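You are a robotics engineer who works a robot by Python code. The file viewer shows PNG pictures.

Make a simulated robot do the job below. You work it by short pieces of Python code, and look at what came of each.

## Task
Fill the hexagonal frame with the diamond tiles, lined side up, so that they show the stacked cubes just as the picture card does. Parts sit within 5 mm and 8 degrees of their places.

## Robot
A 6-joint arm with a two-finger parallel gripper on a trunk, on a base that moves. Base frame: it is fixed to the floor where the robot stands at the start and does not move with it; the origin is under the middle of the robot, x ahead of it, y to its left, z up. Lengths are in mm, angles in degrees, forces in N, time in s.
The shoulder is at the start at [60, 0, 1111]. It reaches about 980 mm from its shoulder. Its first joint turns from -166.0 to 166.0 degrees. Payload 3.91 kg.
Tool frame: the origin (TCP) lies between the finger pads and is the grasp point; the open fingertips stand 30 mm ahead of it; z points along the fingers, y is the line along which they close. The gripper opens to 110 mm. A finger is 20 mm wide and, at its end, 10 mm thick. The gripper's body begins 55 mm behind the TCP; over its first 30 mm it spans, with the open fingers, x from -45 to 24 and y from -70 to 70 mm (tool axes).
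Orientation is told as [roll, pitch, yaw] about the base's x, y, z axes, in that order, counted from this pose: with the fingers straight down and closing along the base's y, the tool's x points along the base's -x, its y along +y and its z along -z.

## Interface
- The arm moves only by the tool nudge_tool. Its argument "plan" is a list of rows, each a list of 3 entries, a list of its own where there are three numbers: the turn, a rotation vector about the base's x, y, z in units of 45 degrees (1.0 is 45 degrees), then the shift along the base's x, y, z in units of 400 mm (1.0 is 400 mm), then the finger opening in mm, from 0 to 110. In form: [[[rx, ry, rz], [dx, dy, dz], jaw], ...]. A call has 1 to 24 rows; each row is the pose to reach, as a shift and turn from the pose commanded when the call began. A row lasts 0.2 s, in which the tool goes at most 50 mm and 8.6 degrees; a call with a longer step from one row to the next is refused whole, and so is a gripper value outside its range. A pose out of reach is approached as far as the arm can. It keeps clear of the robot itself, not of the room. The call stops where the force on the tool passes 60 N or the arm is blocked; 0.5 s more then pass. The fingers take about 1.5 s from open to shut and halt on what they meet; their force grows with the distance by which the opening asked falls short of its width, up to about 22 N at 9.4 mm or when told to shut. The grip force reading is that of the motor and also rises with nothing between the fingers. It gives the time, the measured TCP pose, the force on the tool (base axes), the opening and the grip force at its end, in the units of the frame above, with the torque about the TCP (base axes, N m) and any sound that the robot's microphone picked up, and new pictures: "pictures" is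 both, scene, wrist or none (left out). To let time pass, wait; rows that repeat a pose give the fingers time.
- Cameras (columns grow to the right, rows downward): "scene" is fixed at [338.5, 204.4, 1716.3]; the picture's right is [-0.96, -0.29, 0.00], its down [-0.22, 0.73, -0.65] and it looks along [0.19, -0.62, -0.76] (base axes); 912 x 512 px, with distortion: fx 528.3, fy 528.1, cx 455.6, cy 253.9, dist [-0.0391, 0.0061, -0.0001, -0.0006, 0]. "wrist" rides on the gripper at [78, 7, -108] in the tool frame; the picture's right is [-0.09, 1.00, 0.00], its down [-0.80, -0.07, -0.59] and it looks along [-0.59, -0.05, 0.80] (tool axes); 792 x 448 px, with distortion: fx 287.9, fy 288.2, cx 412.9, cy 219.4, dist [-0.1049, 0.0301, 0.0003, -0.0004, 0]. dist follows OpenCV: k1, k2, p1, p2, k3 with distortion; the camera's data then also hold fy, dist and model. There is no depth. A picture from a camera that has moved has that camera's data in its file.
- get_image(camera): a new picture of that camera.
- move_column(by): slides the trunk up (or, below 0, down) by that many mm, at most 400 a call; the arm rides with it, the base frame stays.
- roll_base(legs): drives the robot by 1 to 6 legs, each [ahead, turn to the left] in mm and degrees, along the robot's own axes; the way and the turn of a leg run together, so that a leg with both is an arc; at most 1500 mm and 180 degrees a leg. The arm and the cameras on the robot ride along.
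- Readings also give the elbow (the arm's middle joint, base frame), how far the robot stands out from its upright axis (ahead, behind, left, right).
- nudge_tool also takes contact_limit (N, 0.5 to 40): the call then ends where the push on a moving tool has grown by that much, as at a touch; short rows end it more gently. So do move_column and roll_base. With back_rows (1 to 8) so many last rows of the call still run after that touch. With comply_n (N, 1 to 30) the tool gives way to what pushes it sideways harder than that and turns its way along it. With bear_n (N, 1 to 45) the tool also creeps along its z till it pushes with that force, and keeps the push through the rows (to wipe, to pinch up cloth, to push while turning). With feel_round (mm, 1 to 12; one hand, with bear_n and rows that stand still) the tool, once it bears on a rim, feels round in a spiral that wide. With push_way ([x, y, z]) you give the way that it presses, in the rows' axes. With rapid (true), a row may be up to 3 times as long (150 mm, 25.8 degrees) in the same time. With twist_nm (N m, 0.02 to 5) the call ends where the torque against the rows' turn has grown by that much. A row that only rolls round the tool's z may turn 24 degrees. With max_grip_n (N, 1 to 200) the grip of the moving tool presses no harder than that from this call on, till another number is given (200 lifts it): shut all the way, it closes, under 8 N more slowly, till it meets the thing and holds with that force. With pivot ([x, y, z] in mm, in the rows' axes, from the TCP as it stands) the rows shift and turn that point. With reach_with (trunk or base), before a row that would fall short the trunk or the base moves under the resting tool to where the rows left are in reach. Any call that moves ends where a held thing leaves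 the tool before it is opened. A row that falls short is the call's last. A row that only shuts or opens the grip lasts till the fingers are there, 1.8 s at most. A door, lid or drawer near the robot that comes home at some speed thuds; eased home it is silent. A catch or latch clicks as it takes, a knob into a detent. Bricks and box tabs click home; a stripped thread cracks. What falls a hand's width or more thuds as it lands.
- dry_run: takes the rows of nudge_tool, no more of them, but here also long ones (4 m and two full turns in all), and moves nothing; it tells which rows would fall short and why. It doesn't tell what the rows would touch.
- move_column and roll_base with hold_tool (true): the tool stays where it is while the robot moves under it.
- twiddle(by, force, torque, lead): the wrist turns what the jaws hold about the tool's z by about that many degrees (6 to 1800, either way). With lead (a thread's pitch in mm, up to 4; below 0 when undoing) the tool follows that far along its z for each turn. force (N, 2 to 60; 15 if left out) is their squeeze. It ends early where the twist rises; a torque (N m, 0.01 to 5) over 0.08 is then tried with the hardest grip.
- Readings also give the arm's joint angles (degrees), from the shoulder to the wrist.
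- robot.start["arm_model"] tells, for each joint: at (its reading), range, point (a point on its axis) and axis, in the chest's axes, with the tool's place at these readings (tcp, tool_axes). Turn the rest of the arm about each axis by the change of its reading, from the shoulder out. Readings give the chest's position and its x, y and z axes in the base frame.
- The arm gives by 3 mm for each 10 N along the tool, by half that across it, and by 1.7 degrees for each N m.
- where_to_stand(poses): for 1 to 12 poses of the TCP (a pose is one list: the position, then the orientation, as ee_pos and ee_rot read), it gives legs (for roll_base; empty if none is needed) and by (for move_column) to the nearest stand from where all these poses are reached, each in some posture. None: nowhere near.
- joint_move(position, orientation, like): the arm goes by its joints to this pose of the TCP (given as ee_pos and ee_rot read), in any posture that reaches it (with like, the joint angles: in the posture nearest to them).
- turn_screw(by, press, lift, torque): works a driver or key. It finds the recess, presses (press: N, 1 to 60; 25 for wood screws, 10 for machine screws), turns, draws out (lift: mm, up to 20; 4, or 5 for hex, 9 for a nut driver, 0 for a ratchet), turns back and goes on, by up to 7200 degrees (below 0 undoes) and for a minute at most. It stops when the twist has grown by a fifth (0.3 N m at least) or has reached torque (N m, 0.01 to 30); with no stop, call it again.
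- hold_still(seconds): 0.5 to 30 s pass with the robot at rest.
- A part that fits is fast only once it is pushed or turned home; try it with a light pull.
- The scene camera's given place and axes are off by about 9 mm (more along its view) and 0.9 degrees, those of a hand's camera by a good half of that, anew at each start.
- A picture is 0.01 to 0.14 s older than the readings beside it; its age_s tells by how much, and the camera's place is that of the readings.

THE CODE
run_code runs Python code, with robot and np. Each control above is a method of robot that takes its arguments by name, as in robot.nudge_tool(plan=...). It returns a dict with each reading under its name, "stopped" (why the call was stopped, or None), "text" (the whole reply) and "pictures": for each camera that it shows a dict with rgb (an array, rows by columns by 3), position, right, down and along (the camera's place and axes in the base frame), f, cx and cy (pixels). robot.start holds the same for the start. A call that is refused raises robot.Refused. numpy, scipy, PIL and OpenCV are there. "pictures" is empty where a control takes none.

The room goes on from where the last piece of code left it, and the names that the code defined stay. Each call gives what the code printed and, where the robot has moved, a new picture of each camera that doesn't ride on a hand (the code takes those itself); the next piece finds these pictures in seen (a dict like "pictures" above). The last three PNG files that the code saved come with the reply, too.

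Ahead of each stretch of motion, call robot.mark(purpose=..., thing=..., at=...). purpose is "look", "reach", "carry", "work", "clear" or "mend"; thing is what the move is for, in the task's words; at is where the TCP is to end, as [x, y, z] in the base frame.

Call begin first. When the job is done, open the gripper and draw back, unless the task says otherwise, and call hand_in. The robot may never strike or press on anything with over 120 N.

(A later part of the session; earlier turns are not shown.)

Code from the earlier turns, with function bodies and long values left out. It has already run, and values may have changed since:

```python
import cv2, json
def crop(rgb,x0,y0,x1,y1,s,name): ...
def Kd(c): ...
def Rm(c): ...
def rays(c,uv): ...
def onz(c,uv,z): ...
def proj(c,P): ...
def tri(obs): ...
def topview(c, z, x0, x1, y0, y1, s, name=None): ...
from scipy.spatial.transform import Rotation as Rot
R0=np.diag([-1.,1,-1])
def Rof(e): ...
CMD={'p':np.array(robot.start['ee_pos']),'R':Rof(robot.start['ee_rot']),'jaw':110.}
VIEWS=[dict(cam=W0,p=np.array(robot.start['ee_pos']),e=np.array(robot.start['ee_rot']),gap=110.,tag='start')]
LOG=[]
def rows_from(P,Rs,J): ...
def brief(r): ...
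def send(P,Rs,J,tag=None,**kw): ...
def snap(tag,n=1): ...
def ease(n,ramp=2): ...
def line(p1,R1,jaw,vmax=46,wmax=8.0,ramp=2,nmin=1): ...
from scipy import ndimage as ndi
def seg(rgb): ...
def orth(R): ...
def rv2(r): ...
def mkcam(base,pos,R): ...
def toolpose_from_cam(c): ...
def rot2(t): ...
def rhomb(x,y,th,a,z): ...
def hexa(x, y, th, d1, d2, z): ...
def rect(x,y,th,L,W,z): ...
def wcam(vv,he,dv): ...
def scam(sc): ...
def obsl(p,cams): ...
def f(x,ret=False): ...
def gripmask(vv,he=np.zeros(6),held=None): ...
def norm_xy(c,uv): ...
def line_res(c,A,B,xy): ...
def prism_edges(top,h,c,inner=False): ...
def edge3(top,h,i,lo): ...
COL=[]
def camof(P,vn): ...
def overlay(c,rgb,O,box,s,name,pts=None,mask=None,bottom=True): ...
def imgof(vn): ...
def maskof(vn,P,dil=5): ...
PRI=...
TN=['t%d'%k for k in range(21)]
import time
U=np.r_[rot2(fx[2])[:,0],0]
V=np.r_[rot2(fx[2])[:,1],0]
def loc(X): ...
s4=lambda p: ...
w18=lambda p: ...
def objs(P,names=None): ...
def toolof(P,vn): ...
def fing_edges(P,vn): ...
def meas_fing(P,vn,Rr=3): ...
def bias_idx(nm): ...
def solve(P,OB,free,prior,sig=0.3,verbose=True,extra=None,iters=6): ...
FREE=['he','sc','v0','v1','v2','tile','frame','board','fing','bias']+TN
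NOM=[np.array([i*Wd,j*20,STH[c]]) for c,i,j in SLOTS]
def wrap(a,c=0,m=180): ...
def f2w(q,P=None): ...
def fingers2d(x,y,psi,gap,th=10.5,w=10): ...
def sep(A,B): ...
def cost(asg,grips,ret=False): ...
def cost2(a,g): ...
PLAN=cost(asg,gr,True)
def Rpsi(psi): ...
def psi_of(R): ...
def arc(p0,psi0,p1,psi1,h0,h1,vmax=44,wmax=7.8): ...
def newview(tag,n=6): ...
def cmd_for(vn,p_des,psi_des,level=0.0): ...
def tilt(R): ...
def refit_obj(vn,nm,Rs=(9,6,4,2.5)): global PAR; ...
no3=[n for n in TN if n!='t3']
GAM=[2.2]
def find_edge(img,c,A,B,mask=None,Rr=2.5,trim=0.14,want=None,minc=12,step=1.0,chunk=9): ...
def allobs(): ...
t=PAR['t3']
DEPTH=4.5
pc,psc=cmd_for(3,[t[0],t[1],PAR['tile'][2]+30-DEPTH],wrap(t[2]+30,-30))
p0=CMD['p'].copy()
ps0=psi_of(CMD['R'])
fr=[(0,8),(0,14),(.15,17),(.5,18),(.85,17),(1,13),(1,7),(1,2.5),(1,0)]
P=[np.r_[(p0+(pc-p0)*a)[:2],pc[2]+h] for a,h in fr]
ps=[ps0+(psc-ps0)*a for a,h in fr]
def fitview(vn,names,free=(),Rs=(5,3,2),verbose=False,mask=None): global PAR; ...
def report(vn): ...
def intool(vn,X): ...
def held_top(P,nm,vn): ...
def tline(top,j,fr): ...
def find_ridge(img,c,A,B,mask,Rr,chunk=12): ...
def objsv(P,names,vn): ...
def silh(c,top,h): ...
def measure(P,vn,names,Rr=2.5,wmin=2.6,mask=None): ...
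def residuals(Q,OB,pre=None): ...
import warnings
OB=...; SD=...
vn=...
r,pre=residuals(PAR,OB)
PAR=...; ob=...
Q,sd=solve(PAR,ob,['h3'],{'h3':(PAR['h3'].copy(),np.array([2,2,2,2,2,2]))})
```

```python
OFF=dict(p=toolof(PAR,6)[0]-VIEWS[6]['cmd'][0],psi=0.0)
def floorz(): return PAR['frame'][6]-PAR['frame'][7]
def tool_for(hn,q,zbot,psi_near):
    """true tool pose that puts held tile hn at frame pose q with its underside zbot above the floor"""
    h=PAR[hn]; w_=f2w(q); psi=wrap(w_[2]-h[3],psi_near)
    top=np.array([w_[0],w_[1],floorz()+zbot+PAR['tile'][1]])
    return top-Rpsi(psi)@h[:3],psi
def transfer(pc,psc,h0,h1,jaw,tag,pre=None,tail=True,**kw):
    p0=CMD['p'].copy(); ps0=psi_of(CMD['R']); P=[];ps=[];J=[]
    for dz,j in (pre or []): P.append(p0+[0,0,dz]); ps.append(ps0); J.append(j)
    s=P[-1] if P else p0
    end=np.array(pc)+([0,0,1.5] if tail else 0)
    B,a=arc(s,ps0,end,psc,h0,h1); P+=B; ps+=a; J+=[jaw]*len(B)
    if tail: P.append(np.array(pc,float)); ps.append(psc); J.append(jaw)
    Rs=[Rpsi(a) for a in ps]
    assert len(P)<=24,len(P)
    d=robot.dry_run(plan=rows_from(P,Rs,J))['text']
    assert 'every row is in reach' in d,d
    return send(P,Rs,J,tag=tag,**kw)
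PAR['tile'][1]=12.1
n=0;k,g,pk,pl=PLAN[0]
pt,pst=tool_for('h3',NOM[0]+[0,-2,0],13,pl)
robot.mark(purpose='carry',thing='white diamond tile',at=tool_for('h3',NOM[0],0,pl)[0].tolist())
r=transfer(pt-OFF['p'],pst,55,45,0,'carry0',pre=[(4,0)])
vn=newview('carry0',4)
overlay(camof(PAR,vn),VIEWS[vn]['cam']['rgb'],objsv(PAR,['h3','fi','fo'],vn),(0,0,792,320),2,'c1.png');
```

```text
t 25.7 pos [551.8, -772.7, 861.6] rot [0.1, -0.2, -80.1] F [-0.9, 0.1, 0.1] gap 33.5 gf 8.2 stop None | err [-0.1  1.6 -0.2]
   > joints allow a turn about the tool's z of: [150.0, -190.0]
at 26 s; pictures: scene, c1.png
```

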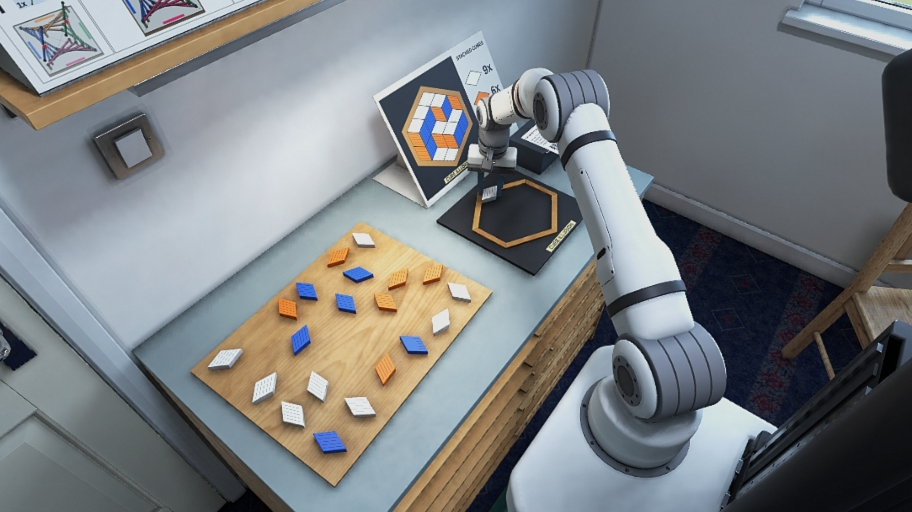

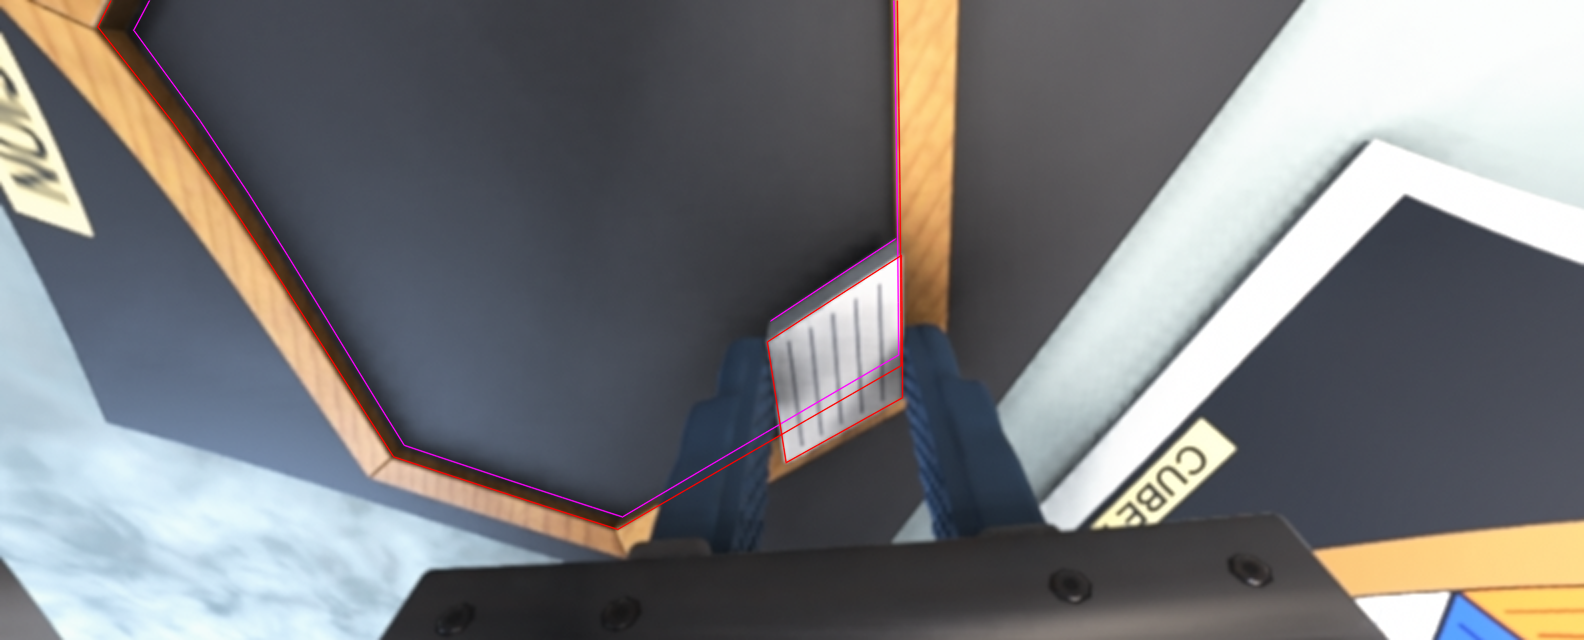

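```python
def held_in_frame(hn,vn,P=None):
    P=P or PAR; top=held_top(P,hn,vn); fr=P['frame']; c=top.mean(0); d=top[0]-top[2]
    return np.r_[rot2(fr[2]).T@(c[:2]-fr[:2]),wrap(np.degrees(np.arctan2(d[1],d[0]))-fr[2],75),c[2]-P['tile'][1]-(fr[6]-fr[7])]
HP=lambda hn:(PAR[hn].copy(),np.array([1,.3,.15,.5,.3,.3]))
def fitplace(vn,hn,Rs=(5,3,2,2),verbose=True):
    global PAR
    key='v%d'%vn; names=['fi','fo','board']+[p for p in PLACED]+([hn] if hn else []); hp=HP(hn) if hn else None
    for j,Rr in enumerate(Rs):
        ob=measure(PAR,vn,names,Rr); fr=[key]+([hn] if (hn and j>0) else [])+(list(PLACED) if j>1 else [])
        pr={key:(0,np.array([1.5,1.5,1.5,.15,.15,.2])),hn:hp}; pr.update({p:PLP[p] for p in PLACED})
        if j==0: ob=[o for o in ob if o['o']!=hn]
        PAR,sd=solve(PAR,ob,fr,pr,verbose=verbose and j==len(Rs)-1,iters=4)
    return ob,sd
PLACED=[];PLP={}
O7,sd=fitplace(7,'h3'); report(7); print(PAR['h3'].round(2),held_in_frame('h3',7).round(2),sd['v7'].round(2))
PRI['h3']=HP('h3')
OB2=OB+measure(PAR,6,['h3'],2)
for it in range(2):
    O7=measure(PAR,7,['fi','fo','board','h3'],2.5)
    PAR,SD=solve(PAR,OB2+O7,FREE+['tray','v3','v4','v5','v6','v7','lin','h3'],PRI)
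for k in ['he','tile','frame','board','fing','bias','lin','h3']: print(k,PAR[k].round(3),SD[k].round(2))
for vn in (3,4,5,6,7): report(vn)
print(held_in_frame('h3',7).round(2))
r,pre=residuals(PAR,O7)
for k,o in enumerate(O7):
    if o['lo']!=2: print(o['o'],o['i'],o['lo'],round(o['wd'],1),r[pre['idx']==k].round(1))
overlay(camof(PAR,7),VIEWS[7]['cam']['rgb'],objsv(PAR,['h3','fi'],7),(0,0,792,320),2,'c1.png',pts=np.vstack([o['uv'] for o in O7]));
```

```text
n 203 med|r| px 0.096 out 0
view 7 carry0 true-cmd [0.92 2.03 0.82] dpsi 0.18 tilt [-0.23  0.03] | true-camdata [ 0.79  0.55 -0.78 -0.07  0.12  0.02]
[ 7.000e-01 -2.000e-02  2.550e+01 -3.012e+01  3.000e-01 -1.100e-01] [-0.86 78.95  0.23 13.02] [0.06 0.16 0.12 0.04 0.04 0.04]
n 2985 med|r| px 0.14 out 179
n 2984 med|r| px 0.14 out 179
he [-2.731 -4.945  4.206 -0.378 -0.319 -0.221] [0.17 0.13 0.28 0.04 0.04 0.06]
tile [ 38.725  12.443 822.909] [0.06 0.05 0.39]
frame [ 478.011 -744.939 -110.582  104.119   86.804   13.263  818.995    6.924] [0.51 0.63 0.07 0.18 0.14 0.07 0.5  0.19]
board [-3.88000e-01 -2.79000e-01  2.79981e+02  2.78905e+02] [0.67 0.11 1.35 0.55]
fing [ 9.685  0.794 29.809] [0.08 0.07 0.26]
bias [ 0.681  0.35   0.041  0.382 -0.184] [0.03 0.03 0.04 0.04 0.13]
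lin [0.171] [0.]
h3 [ 6.7700e-01 -1.6000e-02  2.5533e+01 -3.0139e+01  3.5100e-01 -2.7500e-01] [0.16 0.04 0.14 0.11 0.23 0.26]
view 3 hover0 true-cmd [0.13 1.53 0.57] dpsi 0.18 tilt [ 0.03 -0.14] | true-camdata [ 0.05  1.13 -0.87 -0.01 -0.03  0.01]
view 4 grasp0 true-cmd [-1.05  1.89  5.42] dpsi -0.21 tilt [-0.09 -0.08] | true-camdata [ 0.41 -1.14  0.39 -0.09 -0.03 -0.04]
view 5 open0 true-cmd [0.04 1.16 1.56] dpsi -0.14 tilt [-0.17  0.1 ] | true-camdata [-0.59 -0.06  1.16 -0.02 -0.01 -0.04]
view 6 closed0 true-cmd [-0.27  1.22  0.76] dpsi -0.12 tilt [-0.12 -0.1 ] | true-camdata [-0.01  0.37 -0.82 -0.08  0.2   0.05]
view 7 carry0 true-cmd [0.43 1.84 1.14] dpsi 0.19 tilt [-0.21 -0.06] | true-camdata [ 0.3   0.36 -0.45 -0.05  0.03  0.04]
[-0.87 78.96  0.27 12.93]
fi 0 0 7.3 [ 0.2  0.2  0.2  0.1  0.   0.1 -0.1 -0.   0.1  0.1 -0.  -0.   0.1]
fi 2 0 1.5 [ 0.  -0.1 -0.1 -0.1  0.  -0.2 -0.1 -0.2 -0.1  0.   0.1  0.1  0.2]
fi 4 0 22.6 [-0.2]
fi 5 0 9.8 [ 0.3  0.2  0.2  0.2  0.1  0.1  0.1  0.1 -0.   0.  -0.1 -0.1 -0.1 -0.1
 -0.1 -0.1 -0.2 -0.2 -0.2  0.1  0.1  0.1  0.1  0.2  0.2  0.1  0.2  0.2
  0.2  0.2  0.2]
fo 0 0 0 [-0.1 -0.2 -0.1 -0.2 -0.2 -0.2 -0.1 -0.2 -0.3 -0.2 -0.2]
fo 2 0 0 [ 0.   0.1 -0.   0.1  0.1 -0.   0.   0.   0.  -0.   0.1  0.1  0.  -0.
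  0.1  0.1  0.1 -0. ]
fo 5 0 0 [-0.1 -0.  -0.1 -0.1 -0.  -0.  -0.2 -0.  -0.  -0.1  0.  -0.1 -0.   0.
 -0.  -0.   0.1 -0.   0.  -0.   0.1 -0.  -0.  -0.  -0.  -0.  -0.1 -0.
 -0.1 -0.1 -0.1 -0.  -0.1]
board 0 0 0 [ 0.1  0.1  0.   0.   0.   0.1  0.1  0.   0.   0.1  0.   0.1  0.  -0. ]
board 1 0 0 [-0. -0. -0.  0.  0. -0.  0. -0. -0.  0. -0.  0.  0. -0.  0. -0.]
board 3 0 0 [-0.2 -0.1 -0.1  0.   0.   0.1  0.2]
h3 0 0 0 [ 0.1 -0.1  0.1  0.1  0.2 -0. ]
h3 1 0 0 [-0.4 -0.3 -0.4]
h3 2 0 8.4 [-0.1 -0.  -0.2 -0.1 -0.2 -0.4 -0.3 -0.1]
h3 2 1 8.4 [-0.1 -0.  -0.  -0.1 -0.  -0.1 -0. ]
h3 3 0 0 [0.2]
at 26 s; pictures: c1.png
```

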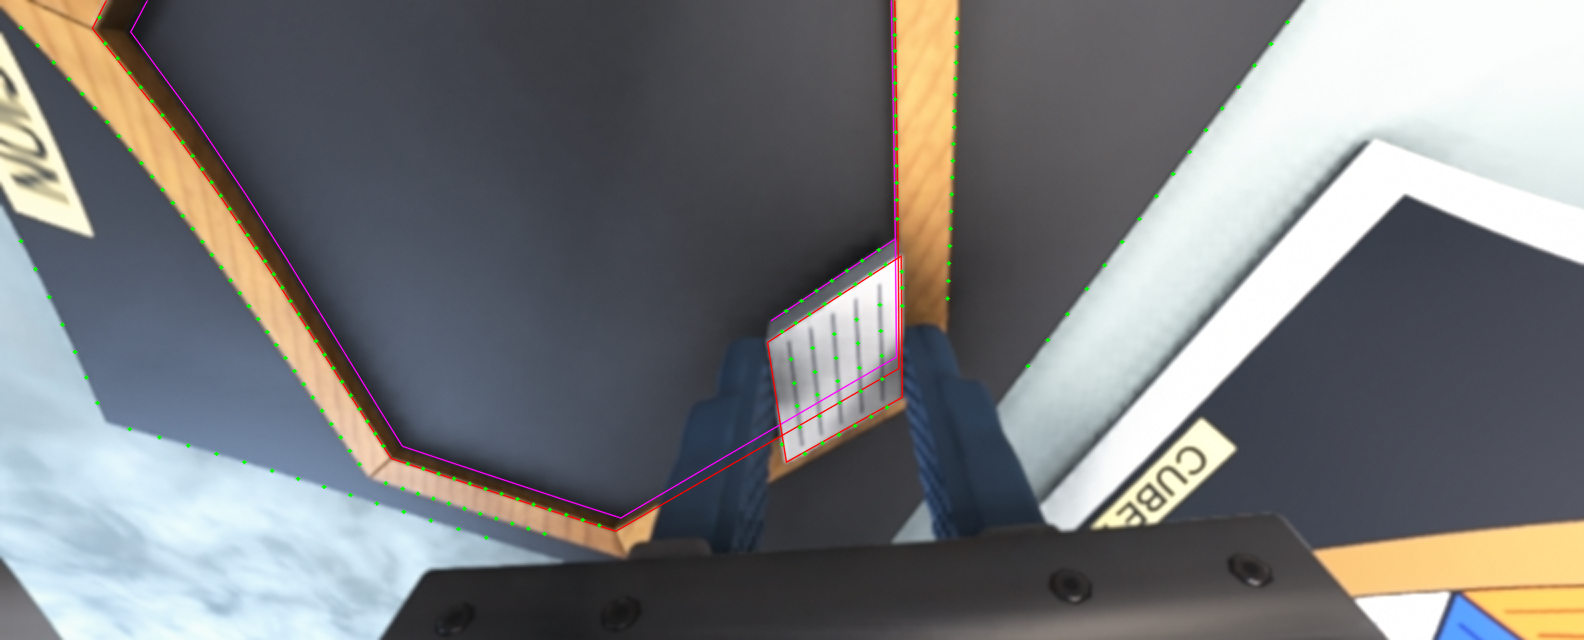

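```python
PAR['tile'][1]=12.1
def rel_cmd(hn,vn,q,zb):
    """command that moves the held tile from where view vn shows it to frame pose q, underside zb"""
    cur=held_in_frame(hn,vn); pc,Rc=VIEWS[vn]['cmd']; d=rot2(PAR['frame'][2])@(np.array(q[:2])-cur[:2])
    return pc+[d[0],d[1],zb-cur[3]], psi_of(Rc)+wrap(q[2]-cur[2])
def meanF(r):
    m=r.get('mean force',r['ft_force']); return np.round([m@U,m@V,m[2]],2) if isinstance(m,np.ndarray) else meanF({'mean force':np.array(m),'ft_force':0})
wp=[((0,78.5,0),9),((0,78.5,0),4.5),((0,79.3,0),2),((0,80.1,0),1.2),((0,80.3,0),1.0),((0,80.3,0),1.0),((0,80.3,0),1.0)]
C=[rel_cmd('h3',7,q,z) for q,z in wp]
r=send([c[0] for c in C],[Rpsi(c[1]) for c in C],[0]*len(C),tag='in0',contact_limit=5); print(meanF(r))
vn=newview('in0',4); ob,sd=fitplace(vn,'h3'); report(vn); print(PAR['h3'].round(2),held_in_frame('h3',vn).round(2))
overlay(camof(PAR,vn),VIEWS[vn]['cam']['rgb'],objsv(PAR,['h3','fi'],vn),(300,80,540,280),5,'c1.png',pts=np.vstack([o['uv'] for o in ob]));
```

```text
t 27.2 pos [554.2, -775.0, 850.7] rot [0.0, -0.2, -80.7] F [-1.0, -0.1, 2.4] gap 33.5 gf 8.1 stop None | err [1.3 0.6 1.1]
   > mean force: [-0.9, -0.48, 2.5]
   > joints allow a turn about the tool's z of: [150.0, -190.0]
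[ 0.76 -0.68  2.5 ]
n 202 med|r| px 0.102 out 0
view 8 in0 true-cmd [0.08 1.47 2.09] dpsi -0.01 tilt [-0.21  0.02] | true-camdata [ 1.98  1.22 -1.39  0.04 -0.02  0.1 ]
[ 5.900e-01 -3.000e-02  2.552e+01 -3.017e+01  3.200e-01 -3.300e-01] [ 0.56 80.1  -0.23  1.95]
at 27 s; pictures: scene, c1.png
```

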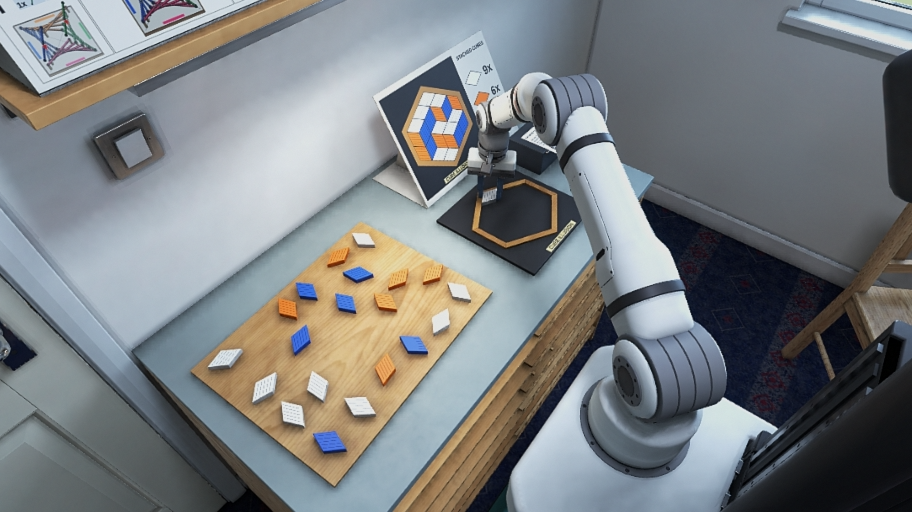

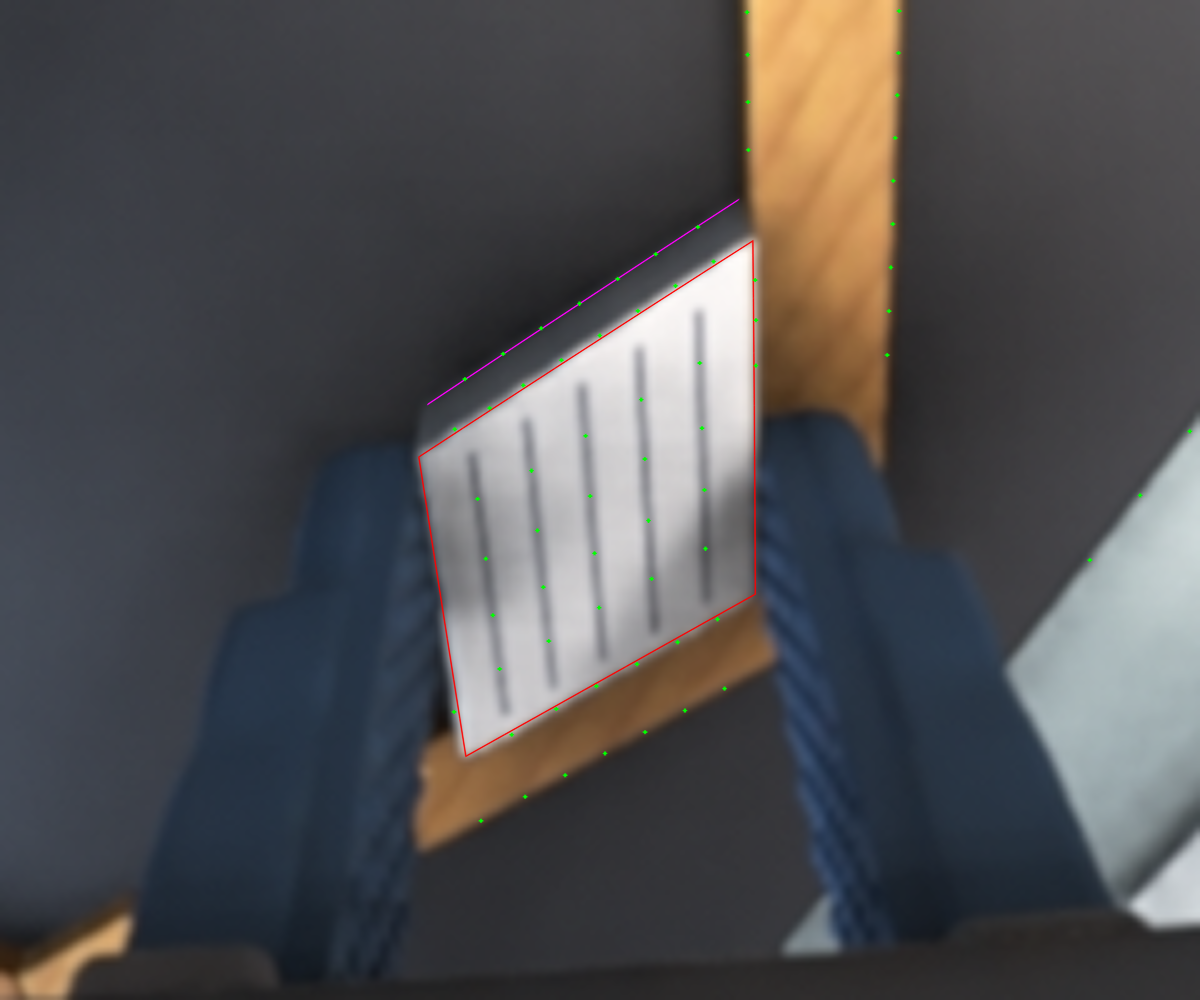

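```python
robot.mark(purpose='clear',thing='white diamond tile',at=CMD['p'].tolist())
before=held_in_frame('h3',8)
r=send([CMD['p']],[CMD['R']],[44],tag='open0'); print(meanF(r))
vn=newview('released0',4); ob,sd=fitplace(vn,None); report(vn)
# the tile, measured freely relative to the camera
PAR['h3b']=PAR['h3'].copy(); COLX=COL
_bi=bias_idx
def bias_idx(nm):
    nm=nm.rstrip('b') if nm[0]=='h' else nm
    if nm[0] in 'tph' and nm[1:].isdigit(): return 'wob'.index(COL[int(nm[1:])])
    return 3 if nm in('fi','fo') else 4
for Rr in (3,2,2):
    o2=measure(PAR,vn,['h3b'],Rr); PAR,sd=solve(PAR,o2,['h3b'],{'h3b':(PAR['h3'].copy(),np.array([3,3,3,2,.3,.3]))},verbose=False)
print('before',before.round(2),'after',held_in_frame('h3b',vn).round(2),PAR['h3b'].round(2),sd['h3b'].round(2))
o8=measure(PAR,8,['h3'],2); Q,sd=solve(PAR,o8,['h3'],{'h3':(PAR['h3'].copy(),np.array([3,3,3,2,.3,.3]))},verbose=False); print('before, free',held_in_frame('h3',8,Q).round(2))
overlay(camof(PAR,vn),VIEWS[vn]['cam']['rgb'],objsv(PAR,['h3b'],vn),(300,80,540,280),5,'c1.png',pts=np.vstack([o['uv'] for o in ob+o2]));
g_=(255*(VIEWS[vn]['cam']['rgb']/255.)**0.6).astype(np.uint8)
overlay(camof(PAR,vn),g_,{},(0,0,340,290),4,'c2.png');
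```

```text
t 28.0 pos [553.1, -772.8, 848.8] rot [0.0, -0.2, -80.7] F [0.7, -0.1, 0.1] gap 44.4 gf 0.0 stop None | err [ 0.2  2.8 -0.8]
   > mean force: [-0.4, 0.11, 0.82]
   > joints allow a turn about the tool's z of: [150.0, -190.0]
[ 0.04 -0.41  0.82]
n 171 med|r| px 0.121 out 3
view 9 released0 true-cmd [0.19 1.31 0.6 ] dpsi -0.05 tilt [-0.15  0.07] | true-camdata [ 1.29  1.16 -0.41  0.05  0.07 -0.04]
before [ 0.56 80.1  -0.23  1.95] after [ 0.97 80.33 -0.38  1.38] [  0.27  -0.1   24.62 -30.28   0.16  -0.42] [0.15 0.03 0.28 0.13 0.26 0.27]
before, free [ 0.55 80.1  -0.24  1.98]
at 28 s; pictures: scene, c1.png, c2.png
```

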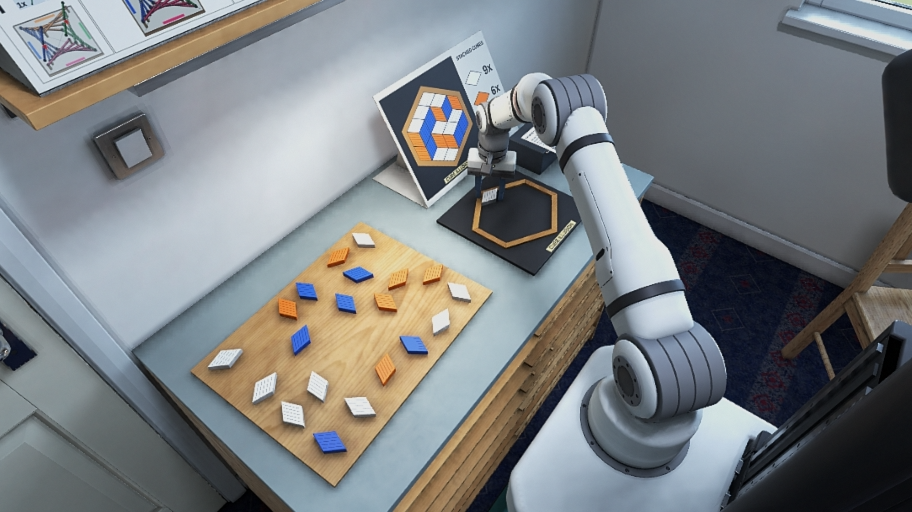

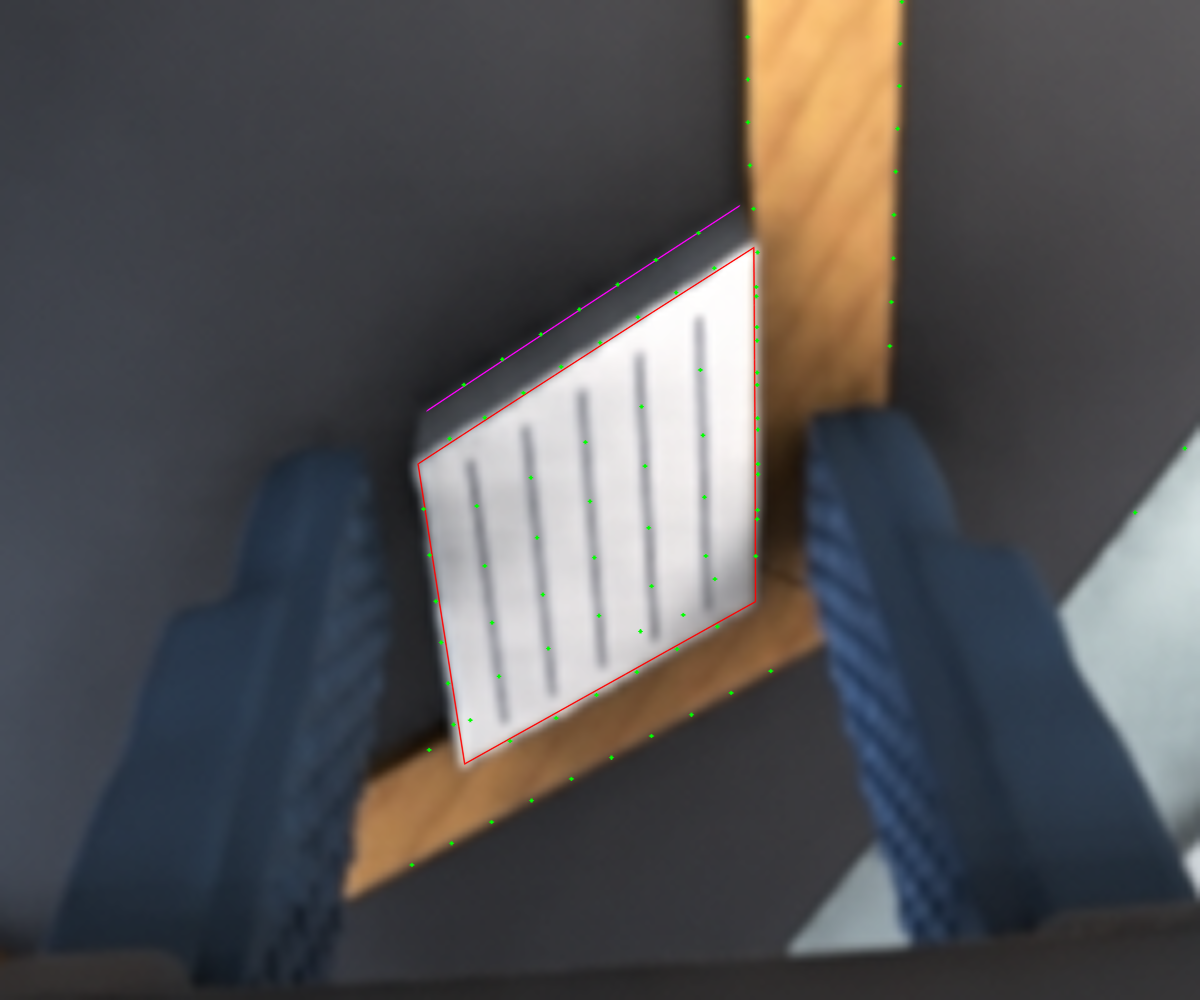

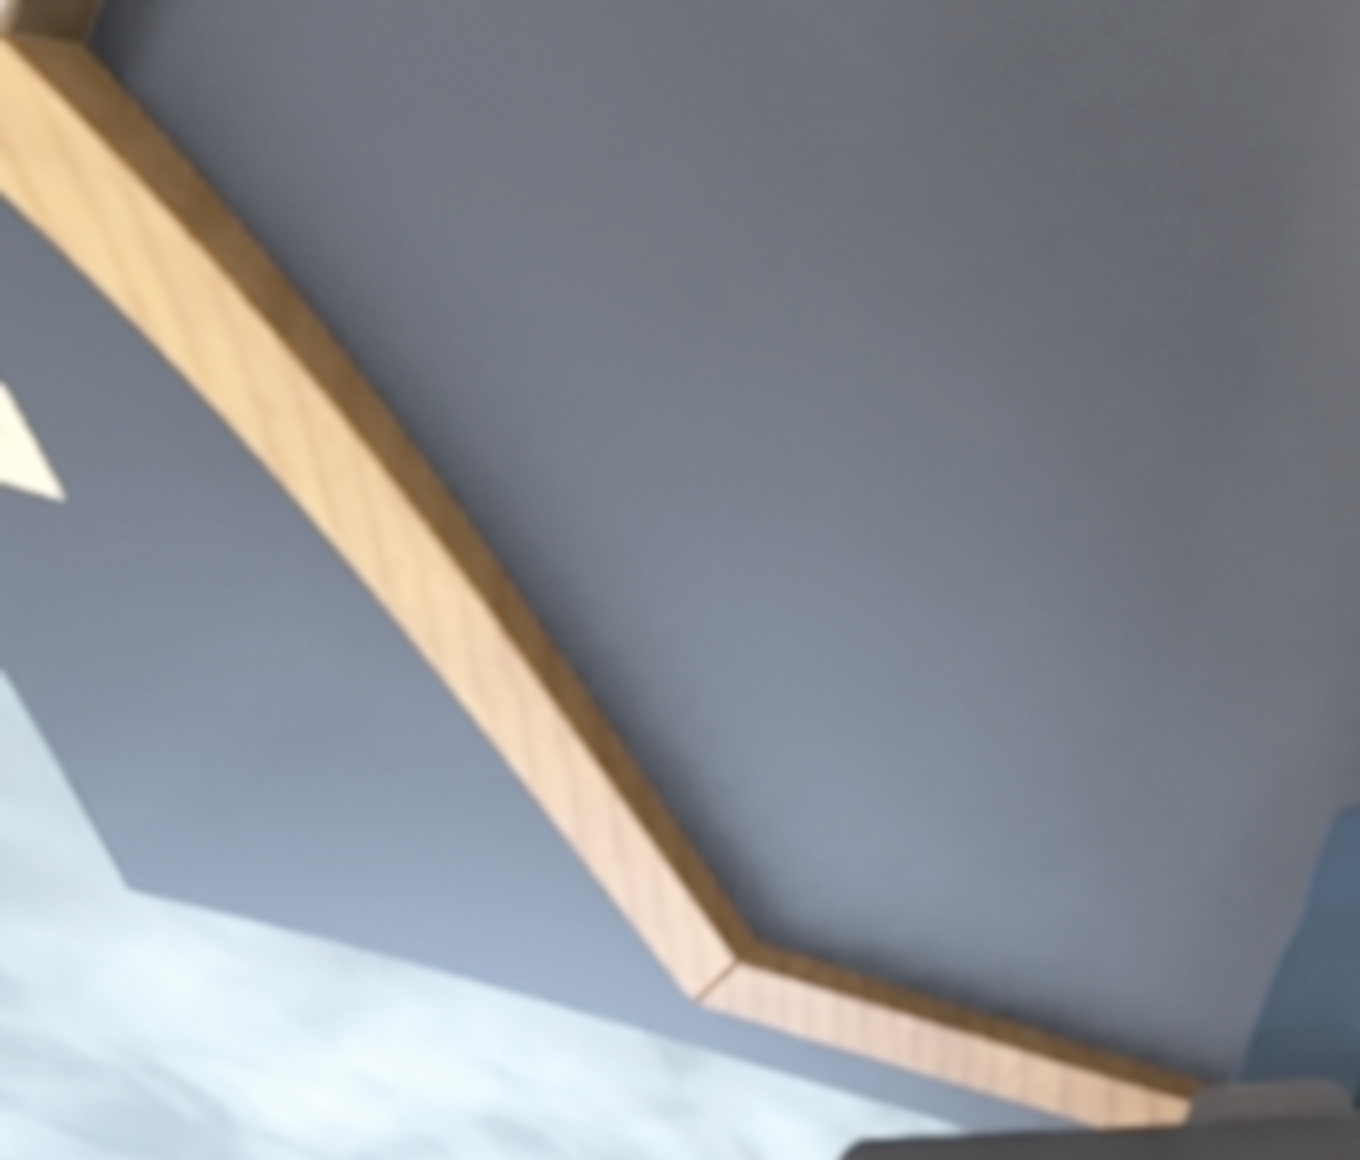

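```python
PAR['ptop']=np.array([6.9]); PRI['ptop']=(np.array([6.5]),np.array([2.]))
def objs(P,names=None):
    O={}; a,h,z=P['tile']; x,y,th,d1,d2,rw,zf,hf=P['frame']
    for nm in (names or TRAY+PLACED+['fi','fo','tray','board']):
        if nm=='fi': O[nm]=(hexa(x,y,th,d1,d2,zf),hf,True)
        elif nm=='fo': O[nm]=(hexa(x,y,th,d1+rw,d2+rw,zf),hf,False)
        elif nm=='tray': O[nm]=(rect(*P['tray'][:5],z-h),3.,False)
        elif nm=='board':
            b=P['board']; cxy=np.array([x,y])+rot2(th)@b[:2]; O[nm]=(rect(*cxy,th,b[2],b[3],zf-hf),5.,False)
        elif nm[0]=='t': O[nm]=(rhomb(*P[nm],a,z),h,False)
        elif nm[0]=='p':
            q=P[nm]; cxy=np.array([x,y])+rot2(th)@q[:2]; O[nm]=(rhomb(*cxy,th+q[2],a,zf+P['ptop'][0]),h,False)
    return O
def floorz(P=None): P=P or PAR; return P['frame'][6]+P['ptop'][0]-P['tile'][1]
def held_in_frame(hn,vn,P=None):
    P=P or PAR; top=held_top(P,hn,vn); fr=P['frame']; c=top.mean(0); d=top[0]-top[2]
    return np.r_[rot2(fr[2]).T@(c[:2]-fr[:2]),wrap(np.degrees(np.arctan2(d[1],d[0]))-fr[2],60),c[2]-fr[6]-P['ptop'][0]]
TRAY=[n for n in TN if n!='t3']; PLACED=['p3']; PAR['p3']=np.array([0.6,80.1,-0.3]); PLP['p3']=(PAR['p3'].copy(),np.array([1,1,1.5]))
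OBV={}
OBV[9],sd=fitplace(9,None); print(PAR['p3'].round(2))
OBV[8]=measure(PAR,8,['fi','fo','board','h3'],2); OBV[8]+=[dict(o,o='p3') for o in OBV[8] if o['o']=='h3']
OBV[7]=O7; OBV['base']=OB2
def transfer(pc,psc,h0,h1,jaw,tag,pre=None,hold=1,**kw):
    p0=CMD['p'].copy(); ps0=psi_of(CMD['R']); P=[];ps=[];J=[]
    for dz,j in (pre or []): P.append(p0+[0,0,dz]); ps.append(ps0); J.append(j)
    s=P[-1] if P else p0
    B,a=arc(s,ps0,np.array(pc)+[0,0,1.5],psc,h0,h1); P+=B; ps+=a; J+=[jaw]*len(B)
    for i in range(1+hold): P.append(np.array(pc,float)); ps.append(psc); J.append(jaw)
    Rs=[Rpsi(a) for a in ps]
    assert len(P)<=24,len(P)
    d=robot.dry_run(plan=rows_from(P,Rs,J))['text']
    assert 'every row is in reach' in d,d
    return send(P,Rs,J,tag=tag,**kw)
def brief(r):
    print('t',r['time_s'],LOG[-1]['tag'],'F',r.get('mean force',r['ft_force']),'gap',r['finger_gap'],'gf',r['gripper_force'],'stop',r['stopped'],'| err',np.round(np.array(r['ee_pos'])-CMD['p'],1),'trunk',r['trunk travel left (down, up)'][1])
    for l in r['text'].split('\n'):
        if not l.startswith(('time_s','ee_','ft_','finger_gap','gripper_force','joint','elbow','trunk tr','robot x','stands out','chest','mean force')): print('   >',l)
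OFF['p']=np.array([0.1,1.4,0.7])
def traynames(): return TRAY+['tray']
def fit_tray(vn,nm,held=False):
    """fit the view on the tray's other things, then tile nm"""
    global PAR
    key='v%d'%vn; PAR[key]=np.r_[VIEWS[vn]['cmd'][0]+OFF['p']-VIEWS[vn]['tp'][0],0,0,0]
    pri=(PAR[key].copy(),np.array([.8,.8,.5,.12,.12,.2]))
    oth=[n for n in TRAY if n!=nm]+['tray','fi','fo','board']+PLACED
    for j,Rr in enumerate((5,3,2,2)):
        ob=measure(PAR,vn,oth+([] if held else [nm]),Rr)
        seen=sorted(set(o['o'] for o in ob if o['o'] in TRAY)) if j>0 else []
        pr={key:pri}; pr.update({k:TP[k] for k in seen})
        if ob: PAR,sd=solve(PAR,ob,[key]+seen,pr,verbose=j==3,iters=4)
    for k in seen:
        if (sd[k]<TP[k][1]).all(): TP[k]=(PAR[k].copy(),np.maximum(sd[k]*1.5,[.3,.3,.3]))
    OBV[vn]=ob; return ob
TP={k:(PAR[k].copy(),np.maximum(SD[k],[.4,.4,.5])) for k in TN}
def quality(ob,nm):
    o=[x for x in ob if x['o']==nm and x['lo']!=1]
    if not o: return 0,9,0
    r,_=residuals(PAR,o); return int((np.abs(r)<0.8).sum()),float(np.median(np.abs(r)).round(2)),len(set(x['i'] for x in o if x['lo']==0))
def show(vn,names,ob,name,box=(0,0,792,300),s=1.6):
    overlay(camof(PAR,vn),VIEWS[vn]['cam']['rgb'],objsv(PAR,names,vn),box,s,name,pts=np.vstack([o['uv'] for o in ob]) if ob else None,bottom=False)
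DEPTH=4.0; GAPO=46
def grasp_pose(n,hx=0):
    k,g,pk,pl=PLAN[n]; t=PAR['t%d'%k]; psi=wrap(t[2]+g,pk)
    return np.array([t[0],t[1],PAR['tile'][2]])-Rpsi(psi)@[hx,0,30-DEPTH],psi
def hover(n,hx=0):
    k=PLAN[n][0]; nm='t%d'%k; p,psi=grasp_pose(n,hx)
    robot.mark(purpose='reach',thing={'w':'white','o':'orange','b':'blue'}[COL[k]]+' diamond tile',at=p.round(1).tolist())
    r=transfer(p-OFF['p']+[0,0,16],psi,55,40,GAPO,'hover%d'%n,pre=[(6,CMD['jaw'])]); assert r['stopped'] is None
    vn=newview('hover%d'%n,3); t0=PAR[nm].copy(); TP[nm]=(t0,np.array([2,2,4.]))
    ob=fit_tray(vn,nm); q=quality(ob,nm); report(vn); print(nm,'shift',(PAR[nm]-t0).round(2),'quality',q)
    show(vn,TRAY,ob,'c1.png')
    assert q[0]>=25 and q[1]<0.5 and q[2]>=3,'tile not where expected'
    return vn
def grip(n,vn,hx=0):
    global PAR
    k,g,pk,pl=PLAN[n]; nm='t%d'%k; hn='h%d'%k; p,psi=grasp_pose(n,hx); pc,psc=cmd_for(vn,p,psi)
    pc[2]=(pc[2]+(p[2]-OFF['p'][2]))/2 if abs(pc[2]-(p[2]-OFF['p'][2]))<0.6 else pc[2]
    p0=CMD['p']; P=[np.r_[(p0+(pc-p0)*a)[:2],pc[2]+h] for a,h in[(.6,11.5),(1,7),(1,2.5),(1,0),(1,0),(1,0)]]
    r=send(P,[Rpsi(psc)]*6,[GAPO]*5+[0],tag='grip%d'%n,max_grip_n=10,contact_limit=6)
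    v2=newview('grip%d'%n,3)
    assert r['stopped'] is None and 32<r['finger_gap']<35,'grip failed'
    ob=fit_tray(v2,nm,held=True); report(v2)
    h=intool(v2,[*PAR[nm][:2],PAR['tile'][2]]); PAR[hn]=np.array([h[0],0,h[2],-g,0,0])
    pr=(PAR[hn].copy(),np.array([2,.5,.01,1,.01,.01]))
    for Rr in (3,2,2):
        o2=measure(PAR,v2,[hn],Rr); PAR,sd=solve(PAR,o2,[hn],{hn:pr},verbose=False)
    Q,sd=solve(PAR,o2,[hn],{hn:(PAR[hn].copy(),np.array([3,3,3,2,.2,.2]))},verbose=False)
    print(hn,PAR[hn].round(2),'expected x',h[0].round(2),'z by size',Q[hn][2].round(2),quality(o2,hn))
    OBV[v2]=ob+o2; TRAY.remove(nm); PRI[hn]=HP(hn); GRIPV[hn]=v2
    show(v2,[hn],o2,'c2.png',(320,100,520,280),3)
    return v2
GRIPV={'h3':6}
vn=hover(1,-2); v2=grip(1,vn,-2)
```

```text
n 205 med|r| px 0.12 out 0
[ 0.66 80.22 -0.27]
Traceback (most recent call last):
  File "code32", line 94, in <module>
    vn=hover(1,-2); v2=grip(1,vn,-2)
  File "code32", line 69, in hover
    r=transfer(p-OFF['p']+[0,0,16],psi,55,40,GAPO,'hover%d'%n,pre=[(6,CMD['jaw'])]); assert r['stopped'] is None
  File "code32", line 31, in transfer
    assert len(P)<=24,len(P)
           ^^^^^^^^^^
AssertionError: 25
at 28 s; pictures: none, as the robot has not moved
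```

```python
def arc(p0,psi0,p1,psi1,h0,h1,vmax=46,wmax=7.9):
    p0=np.array(p0,float);p1=np.array(p1,float); C=np.array([p0,p0+[0,0,h0],p1+[0,0,h1],p1])
    t=np.linspace(0,1,600); B=np.array([(1-t)**3,3*t*(1-t)**2,3*t*t*(1-t),t**3]).T@C
    S=np.r_[0,np.cumsum(np.linalg.norm(np.diff(B,axis=0),axis=1))]
    for n in range(4,40):
        i=np.arange(n); w=np.minimum(np.minimum((i+1)/3.3,1),np.minimum((n-i-.35)/3.8,1)); s=np.cumsum(w)/w.sum()*S[-1]
        a=ease(n,1)
        if np.diff(np.r_[0,s]).max()<=vmax and np.diff(np.r_[0,a]).max()*abs(psi1-psi0)<=wmax: break
    return list(np.c_[[np.interp(s,S,B[:,k]) for k in range(3)]].T),[psi0+(psi1-psi0)*k for k in a]
vn=hover(1,-2); v2=grip(1,vn,-2)
```

```text
t 32.1 hover1 F [0.2, 0.9, 0.0] gap 46.5 gf 0.1 stop None | err [-1.2  1.8  0.6] trunk 74.0
n 353 med|r| px 0.154 out 23
view 10 hover1 true-cmd [-3.1   0.45  1.39] dpsi -0.24 tilt [-0.15 -0.15] | true-camdata [-1.18 -1.69  1.32  0.05 -0.13 -0.24]
t5 shift [-0.57 -1.31 -0.41] quality (44, 0.06, 4)
t 34.5 grip1 F [-0.03, 0.22, 0.0] gap 33.5 gf 8.1 stop None | err [ 0.6 -0.1  0.7] trunk 74.0
n 322 med|r| px 0.158 out 31
view 11 grip1 true-cmd [-2.24  0.03  1.46] dpsi -0.05 tilt [-0.06 -0.09] | true-camdata [-1.   -1.64 -0.26  0.14 -0.23 -0.09]
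h5 [-1.57 -0.05 26.08 30.13  0.   -0.  ] expected x -1.35 z by size 26.47 (37, 0.11, 4)
at 35 s; pictures: scene, c1.png, c2.png
```

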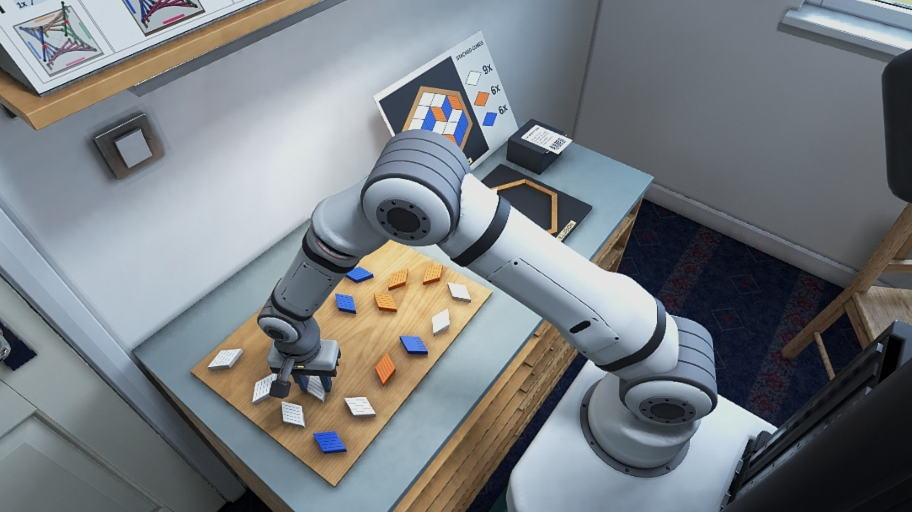

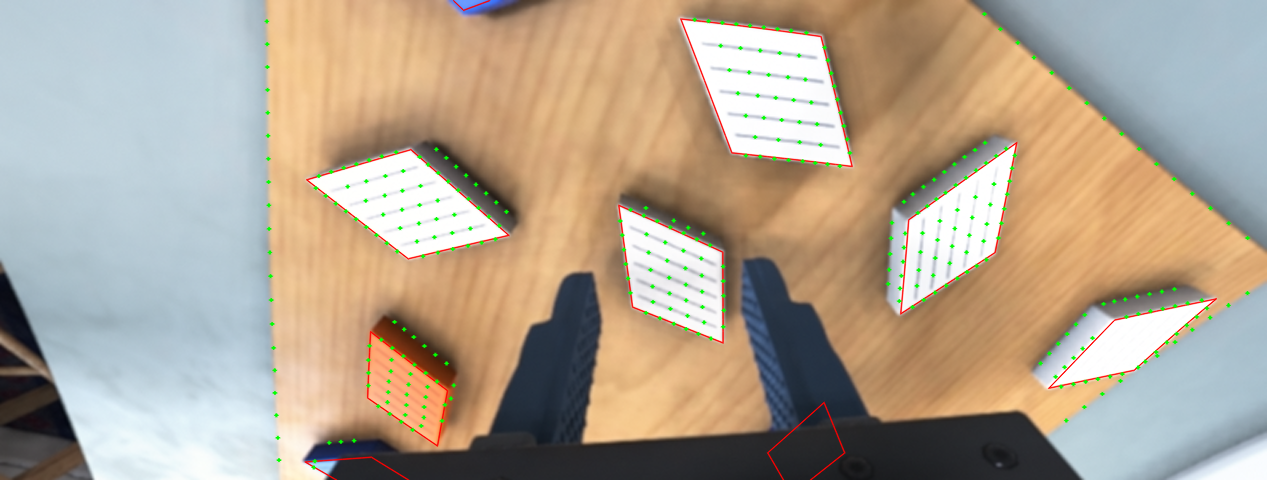

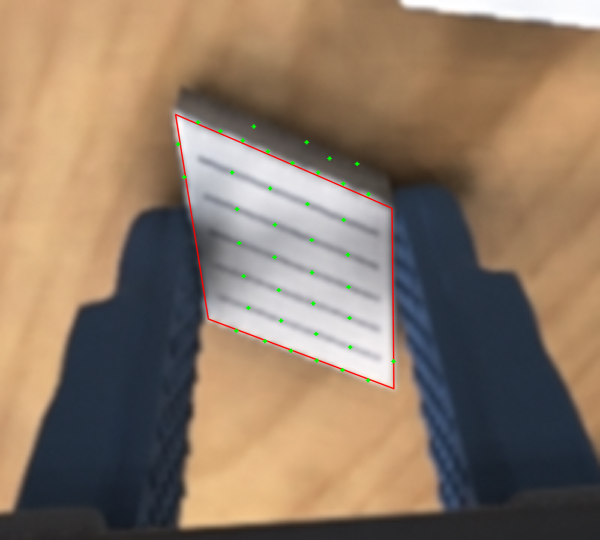

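```python
def bundle(extra_free=(),verbose=True):
    global PAR,SD
    ob=[o for v in OBV.values() for o in v]
    names=sorted(set(o['o'] for o in ob)-{'F','fi','fo','tray','board'}); vs=sorted(set(o['v'] for o in ob)-{'S'})
    pr=dict(PRI)
    for nme in names:
        if nme[0]=='h': pr[nme]=(np.r_[PAR[nme][:4],0,0],np.array([3,1,3,2,.3,.3]))
        if nme[0]=='p': pr[nme]=(PAR[nme].copy(),np.array([2,2,3.]))
    hs=[h for h in names if h[0]=='h']
    ex=lambda Q:np.array([(held_top(Q,h,GRIPV[h]).mean(0)[2]-Q['tile'][2])/0.1 for h in hs])
    t=time.time()
    PAR,SD=solve(PAR,ob,['he','sc','tile','frame','tray','board','fing','bias','lin','ptop']+names+['v%d'%v for v in vs],pr,extra=ex)
    if verbose:
        print(round(time.time()-t),'s')
        for k in ['he','tile','frame','tray','board','fing','bias','lin','ptop']+[n for n in names if n[0] in 'hp']: print(k,PAR[k].round(3),SD[k].round(2))
        for v in vs:
            if v>2: report(v)
    for k in TRAY:
        if k in SD: TP[k]=(PAR[k].copy(),np.maximum(SD[k],[.4,.4,.5]))
bundle(verbose=False)
OBV[10]=measure(PAR,10,TRAY+['t5','tray'],2.5); OBV[11]=measure(PAR,11,TRAY+['h5','tray'],2.5)
bundle()
for vn in (5,10,11):
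    ob=[o for v in OBV.values() for o in v if o['v']==vn]; r,pre=residuals(PAR,ob)
    for k,o in enumerate(ob):
        if o['o']=='tray': print(vn,o['i'],r[pre['idx']==k].round(1))
show(11,TRAY,OBV[11],'c1.png',s=2)
```

```text
n 4152 med|r| px 0.158 out 279
n 4149 med|r| px 0.158 out 280
2 s
he [-2.95  -4.92   4.393 -0.402 -0.242 -0.175] [0.18 0.11 0.44 0.03 0.03 0.05]
tile [ 38.767  12.745 822.347] [0.05 0.05 0.52]
frame [ 477.15  -745.519 -110.631  104.28    86.904   13.337  818.556    6.988] [0.35 0.44 0.06 0.14 0.11 0.05 0.56 0.15]
tray [ 728.175 -314.769 -107.691  497.108  375.859] [0.32 0.29 0.05 0.55 0.5 ]
board [-5.55000e-01 -2.47000e-01  2.83026e+02  2.80603e+02] [0.65 0.07 1.31 0.44]
fing [ 9.711  0.773 29.948] [0.08 0.07 0.3 ]
bias [ 0.655  0.35   0.041  0.314 -1.041] [0.03 0.03 0.03 0.04 0.11]
lin [0.171] [0.]
ptop [6.91] [0.3]
h3 [  0.569   0.     25.851 -30.188   0.321  -0.212] [0.19 0.04 0.46 0.09 0.18 0.24]
h5 [-1.4410e+00  8.7000e-02  2.5955e+01  3.0154e+01  2.8500e-01  1.9000e-02] [0.2  0.13 0.47 0.21 0.25 0.28]
p3 [ 0.826 80.352 -0.288] [0.18 0.1  0.09]
view 3 hover0 true-cmd [0.01 1.52 0.69] dpsi 0.17 tilt [ 0.06 -0.18] | true-camdata [-0.07  1.11 -0.74  0.02 -0.06 -0.  ]
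view 4 grasp0 true-cmd [-1.22  2.    5.54] dpsi -0.22 tilt [-0.06 -0.12] | true-camdata [ 0.25 -1.04  0.51 -0.06 -0.07 -0.04]
view 5 open0 true-cmd [-0.14  1.33  1.74] dpsi -0.14 tilt [-0.15  0.03] | true-camdata [-0.77  0.11  1.34  0.01 -0.08 -0.05]
view 6 closed0 true-cmd [-0.46  1.39  0.94] dpsi -0.13 tilt [-0.09 -0.17] | true-camdata [-0.2   0.54 -0.64 -0.06  0.13  0.04]
view 7 carry0 true-cmd [-0.39  1.16  1.2 ] dpsi 0.16 tilt [-0.27 -0.05] | true-camdata [-0.52 -0.32 -0.39 -0.1   0.04 -0.  ]
view 8 in0 true-cmd [-0.72  0.75  2.09] dpsi -0.05 tilt [-0.25  0.05] | true-camdata [ 1.18  0.5  -1.39  0.    0.01  0.06]
view 9 released0 true-cmd [-0.66  0.88  0.8 ] dpsi -0.04 tilt [-0.24  0.03] | true-camdata [ 0.44  0.73 -0.21 -0.04  0.03 -0.02]
view 10 hover1 true-cmd [-1.89  1.65  0.77] dpsi -0.09 tilt [-0.1  0.1] | true-camdata [ 0.04 -0.49  0.71  0.1   0.12 -0.08]
view 11 grip1 true-cmd [-0.96  1.32  0.75] dpsi 0.09 tilt [-0.04  0.12] | true-camdata [ 0.27 -0.34 -0.97  0.16 -0.01  0.05]
5 0 [-0.5 -0.5 -0.4  1.4 -0.5 -0.2 -0.1 -0.2  0.1 -0. ]
5 2 [-0.  -0.1 -0.1 -0.2 -0.2 -0.1 -0.3 -0.3 -0.4 -0.4 -0.4 -0.5 -0.4 -0.5
 -0.5 -0.5 -0.6 -0.8 -0.7]
5 3 [0.4 0.5 0.5 0.4 0.4 0.4 0.4 0.3 0.5 0.4 0.4 0.4]
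10 1 [-0.2 -0.2 -0.1  0.1 -0.2 -1.5  0.3  0.  -0.   0.  -0. ]
10 2 [0.7 0.7 0.9 0.7 0.5 0.7 0.7 0.9 1.1 1.3 1.1 1.3 1.2 1.9 1.2 2. ]
10 3 [-0.9 -0.8 -0.6 -0.4 -0.4 -0.4 -0.4 -0.4 -0.3 -0.2 -0.3 -0.4 -0.3 -0.3
 -0.6 -0.6 -0.   0.1  0.1  0.5  0.8  0.8]
11 1 [-0.4 -0.4 -0.3 -0.4  1.9  0.5 -1.1  0.3 -0. ]
11 2 [0.8 0.8 0.5 0.3 0.7 0.8 0.6 0.8 0.6 0.8 0.8 1.  0.8 0.7]
11 3 [-1.1 -1.  -1.  -0.8 -0.8 -0.7 -0.7 -0.6 -0.7 -0.6 -0.5 -0.6 -0.6 -0.9
 -0.8 -0.8 -0.7  0.2 -0.1 -0.1  0.2  0.4  0.6]
at 35 s; pictures: c1.png
```

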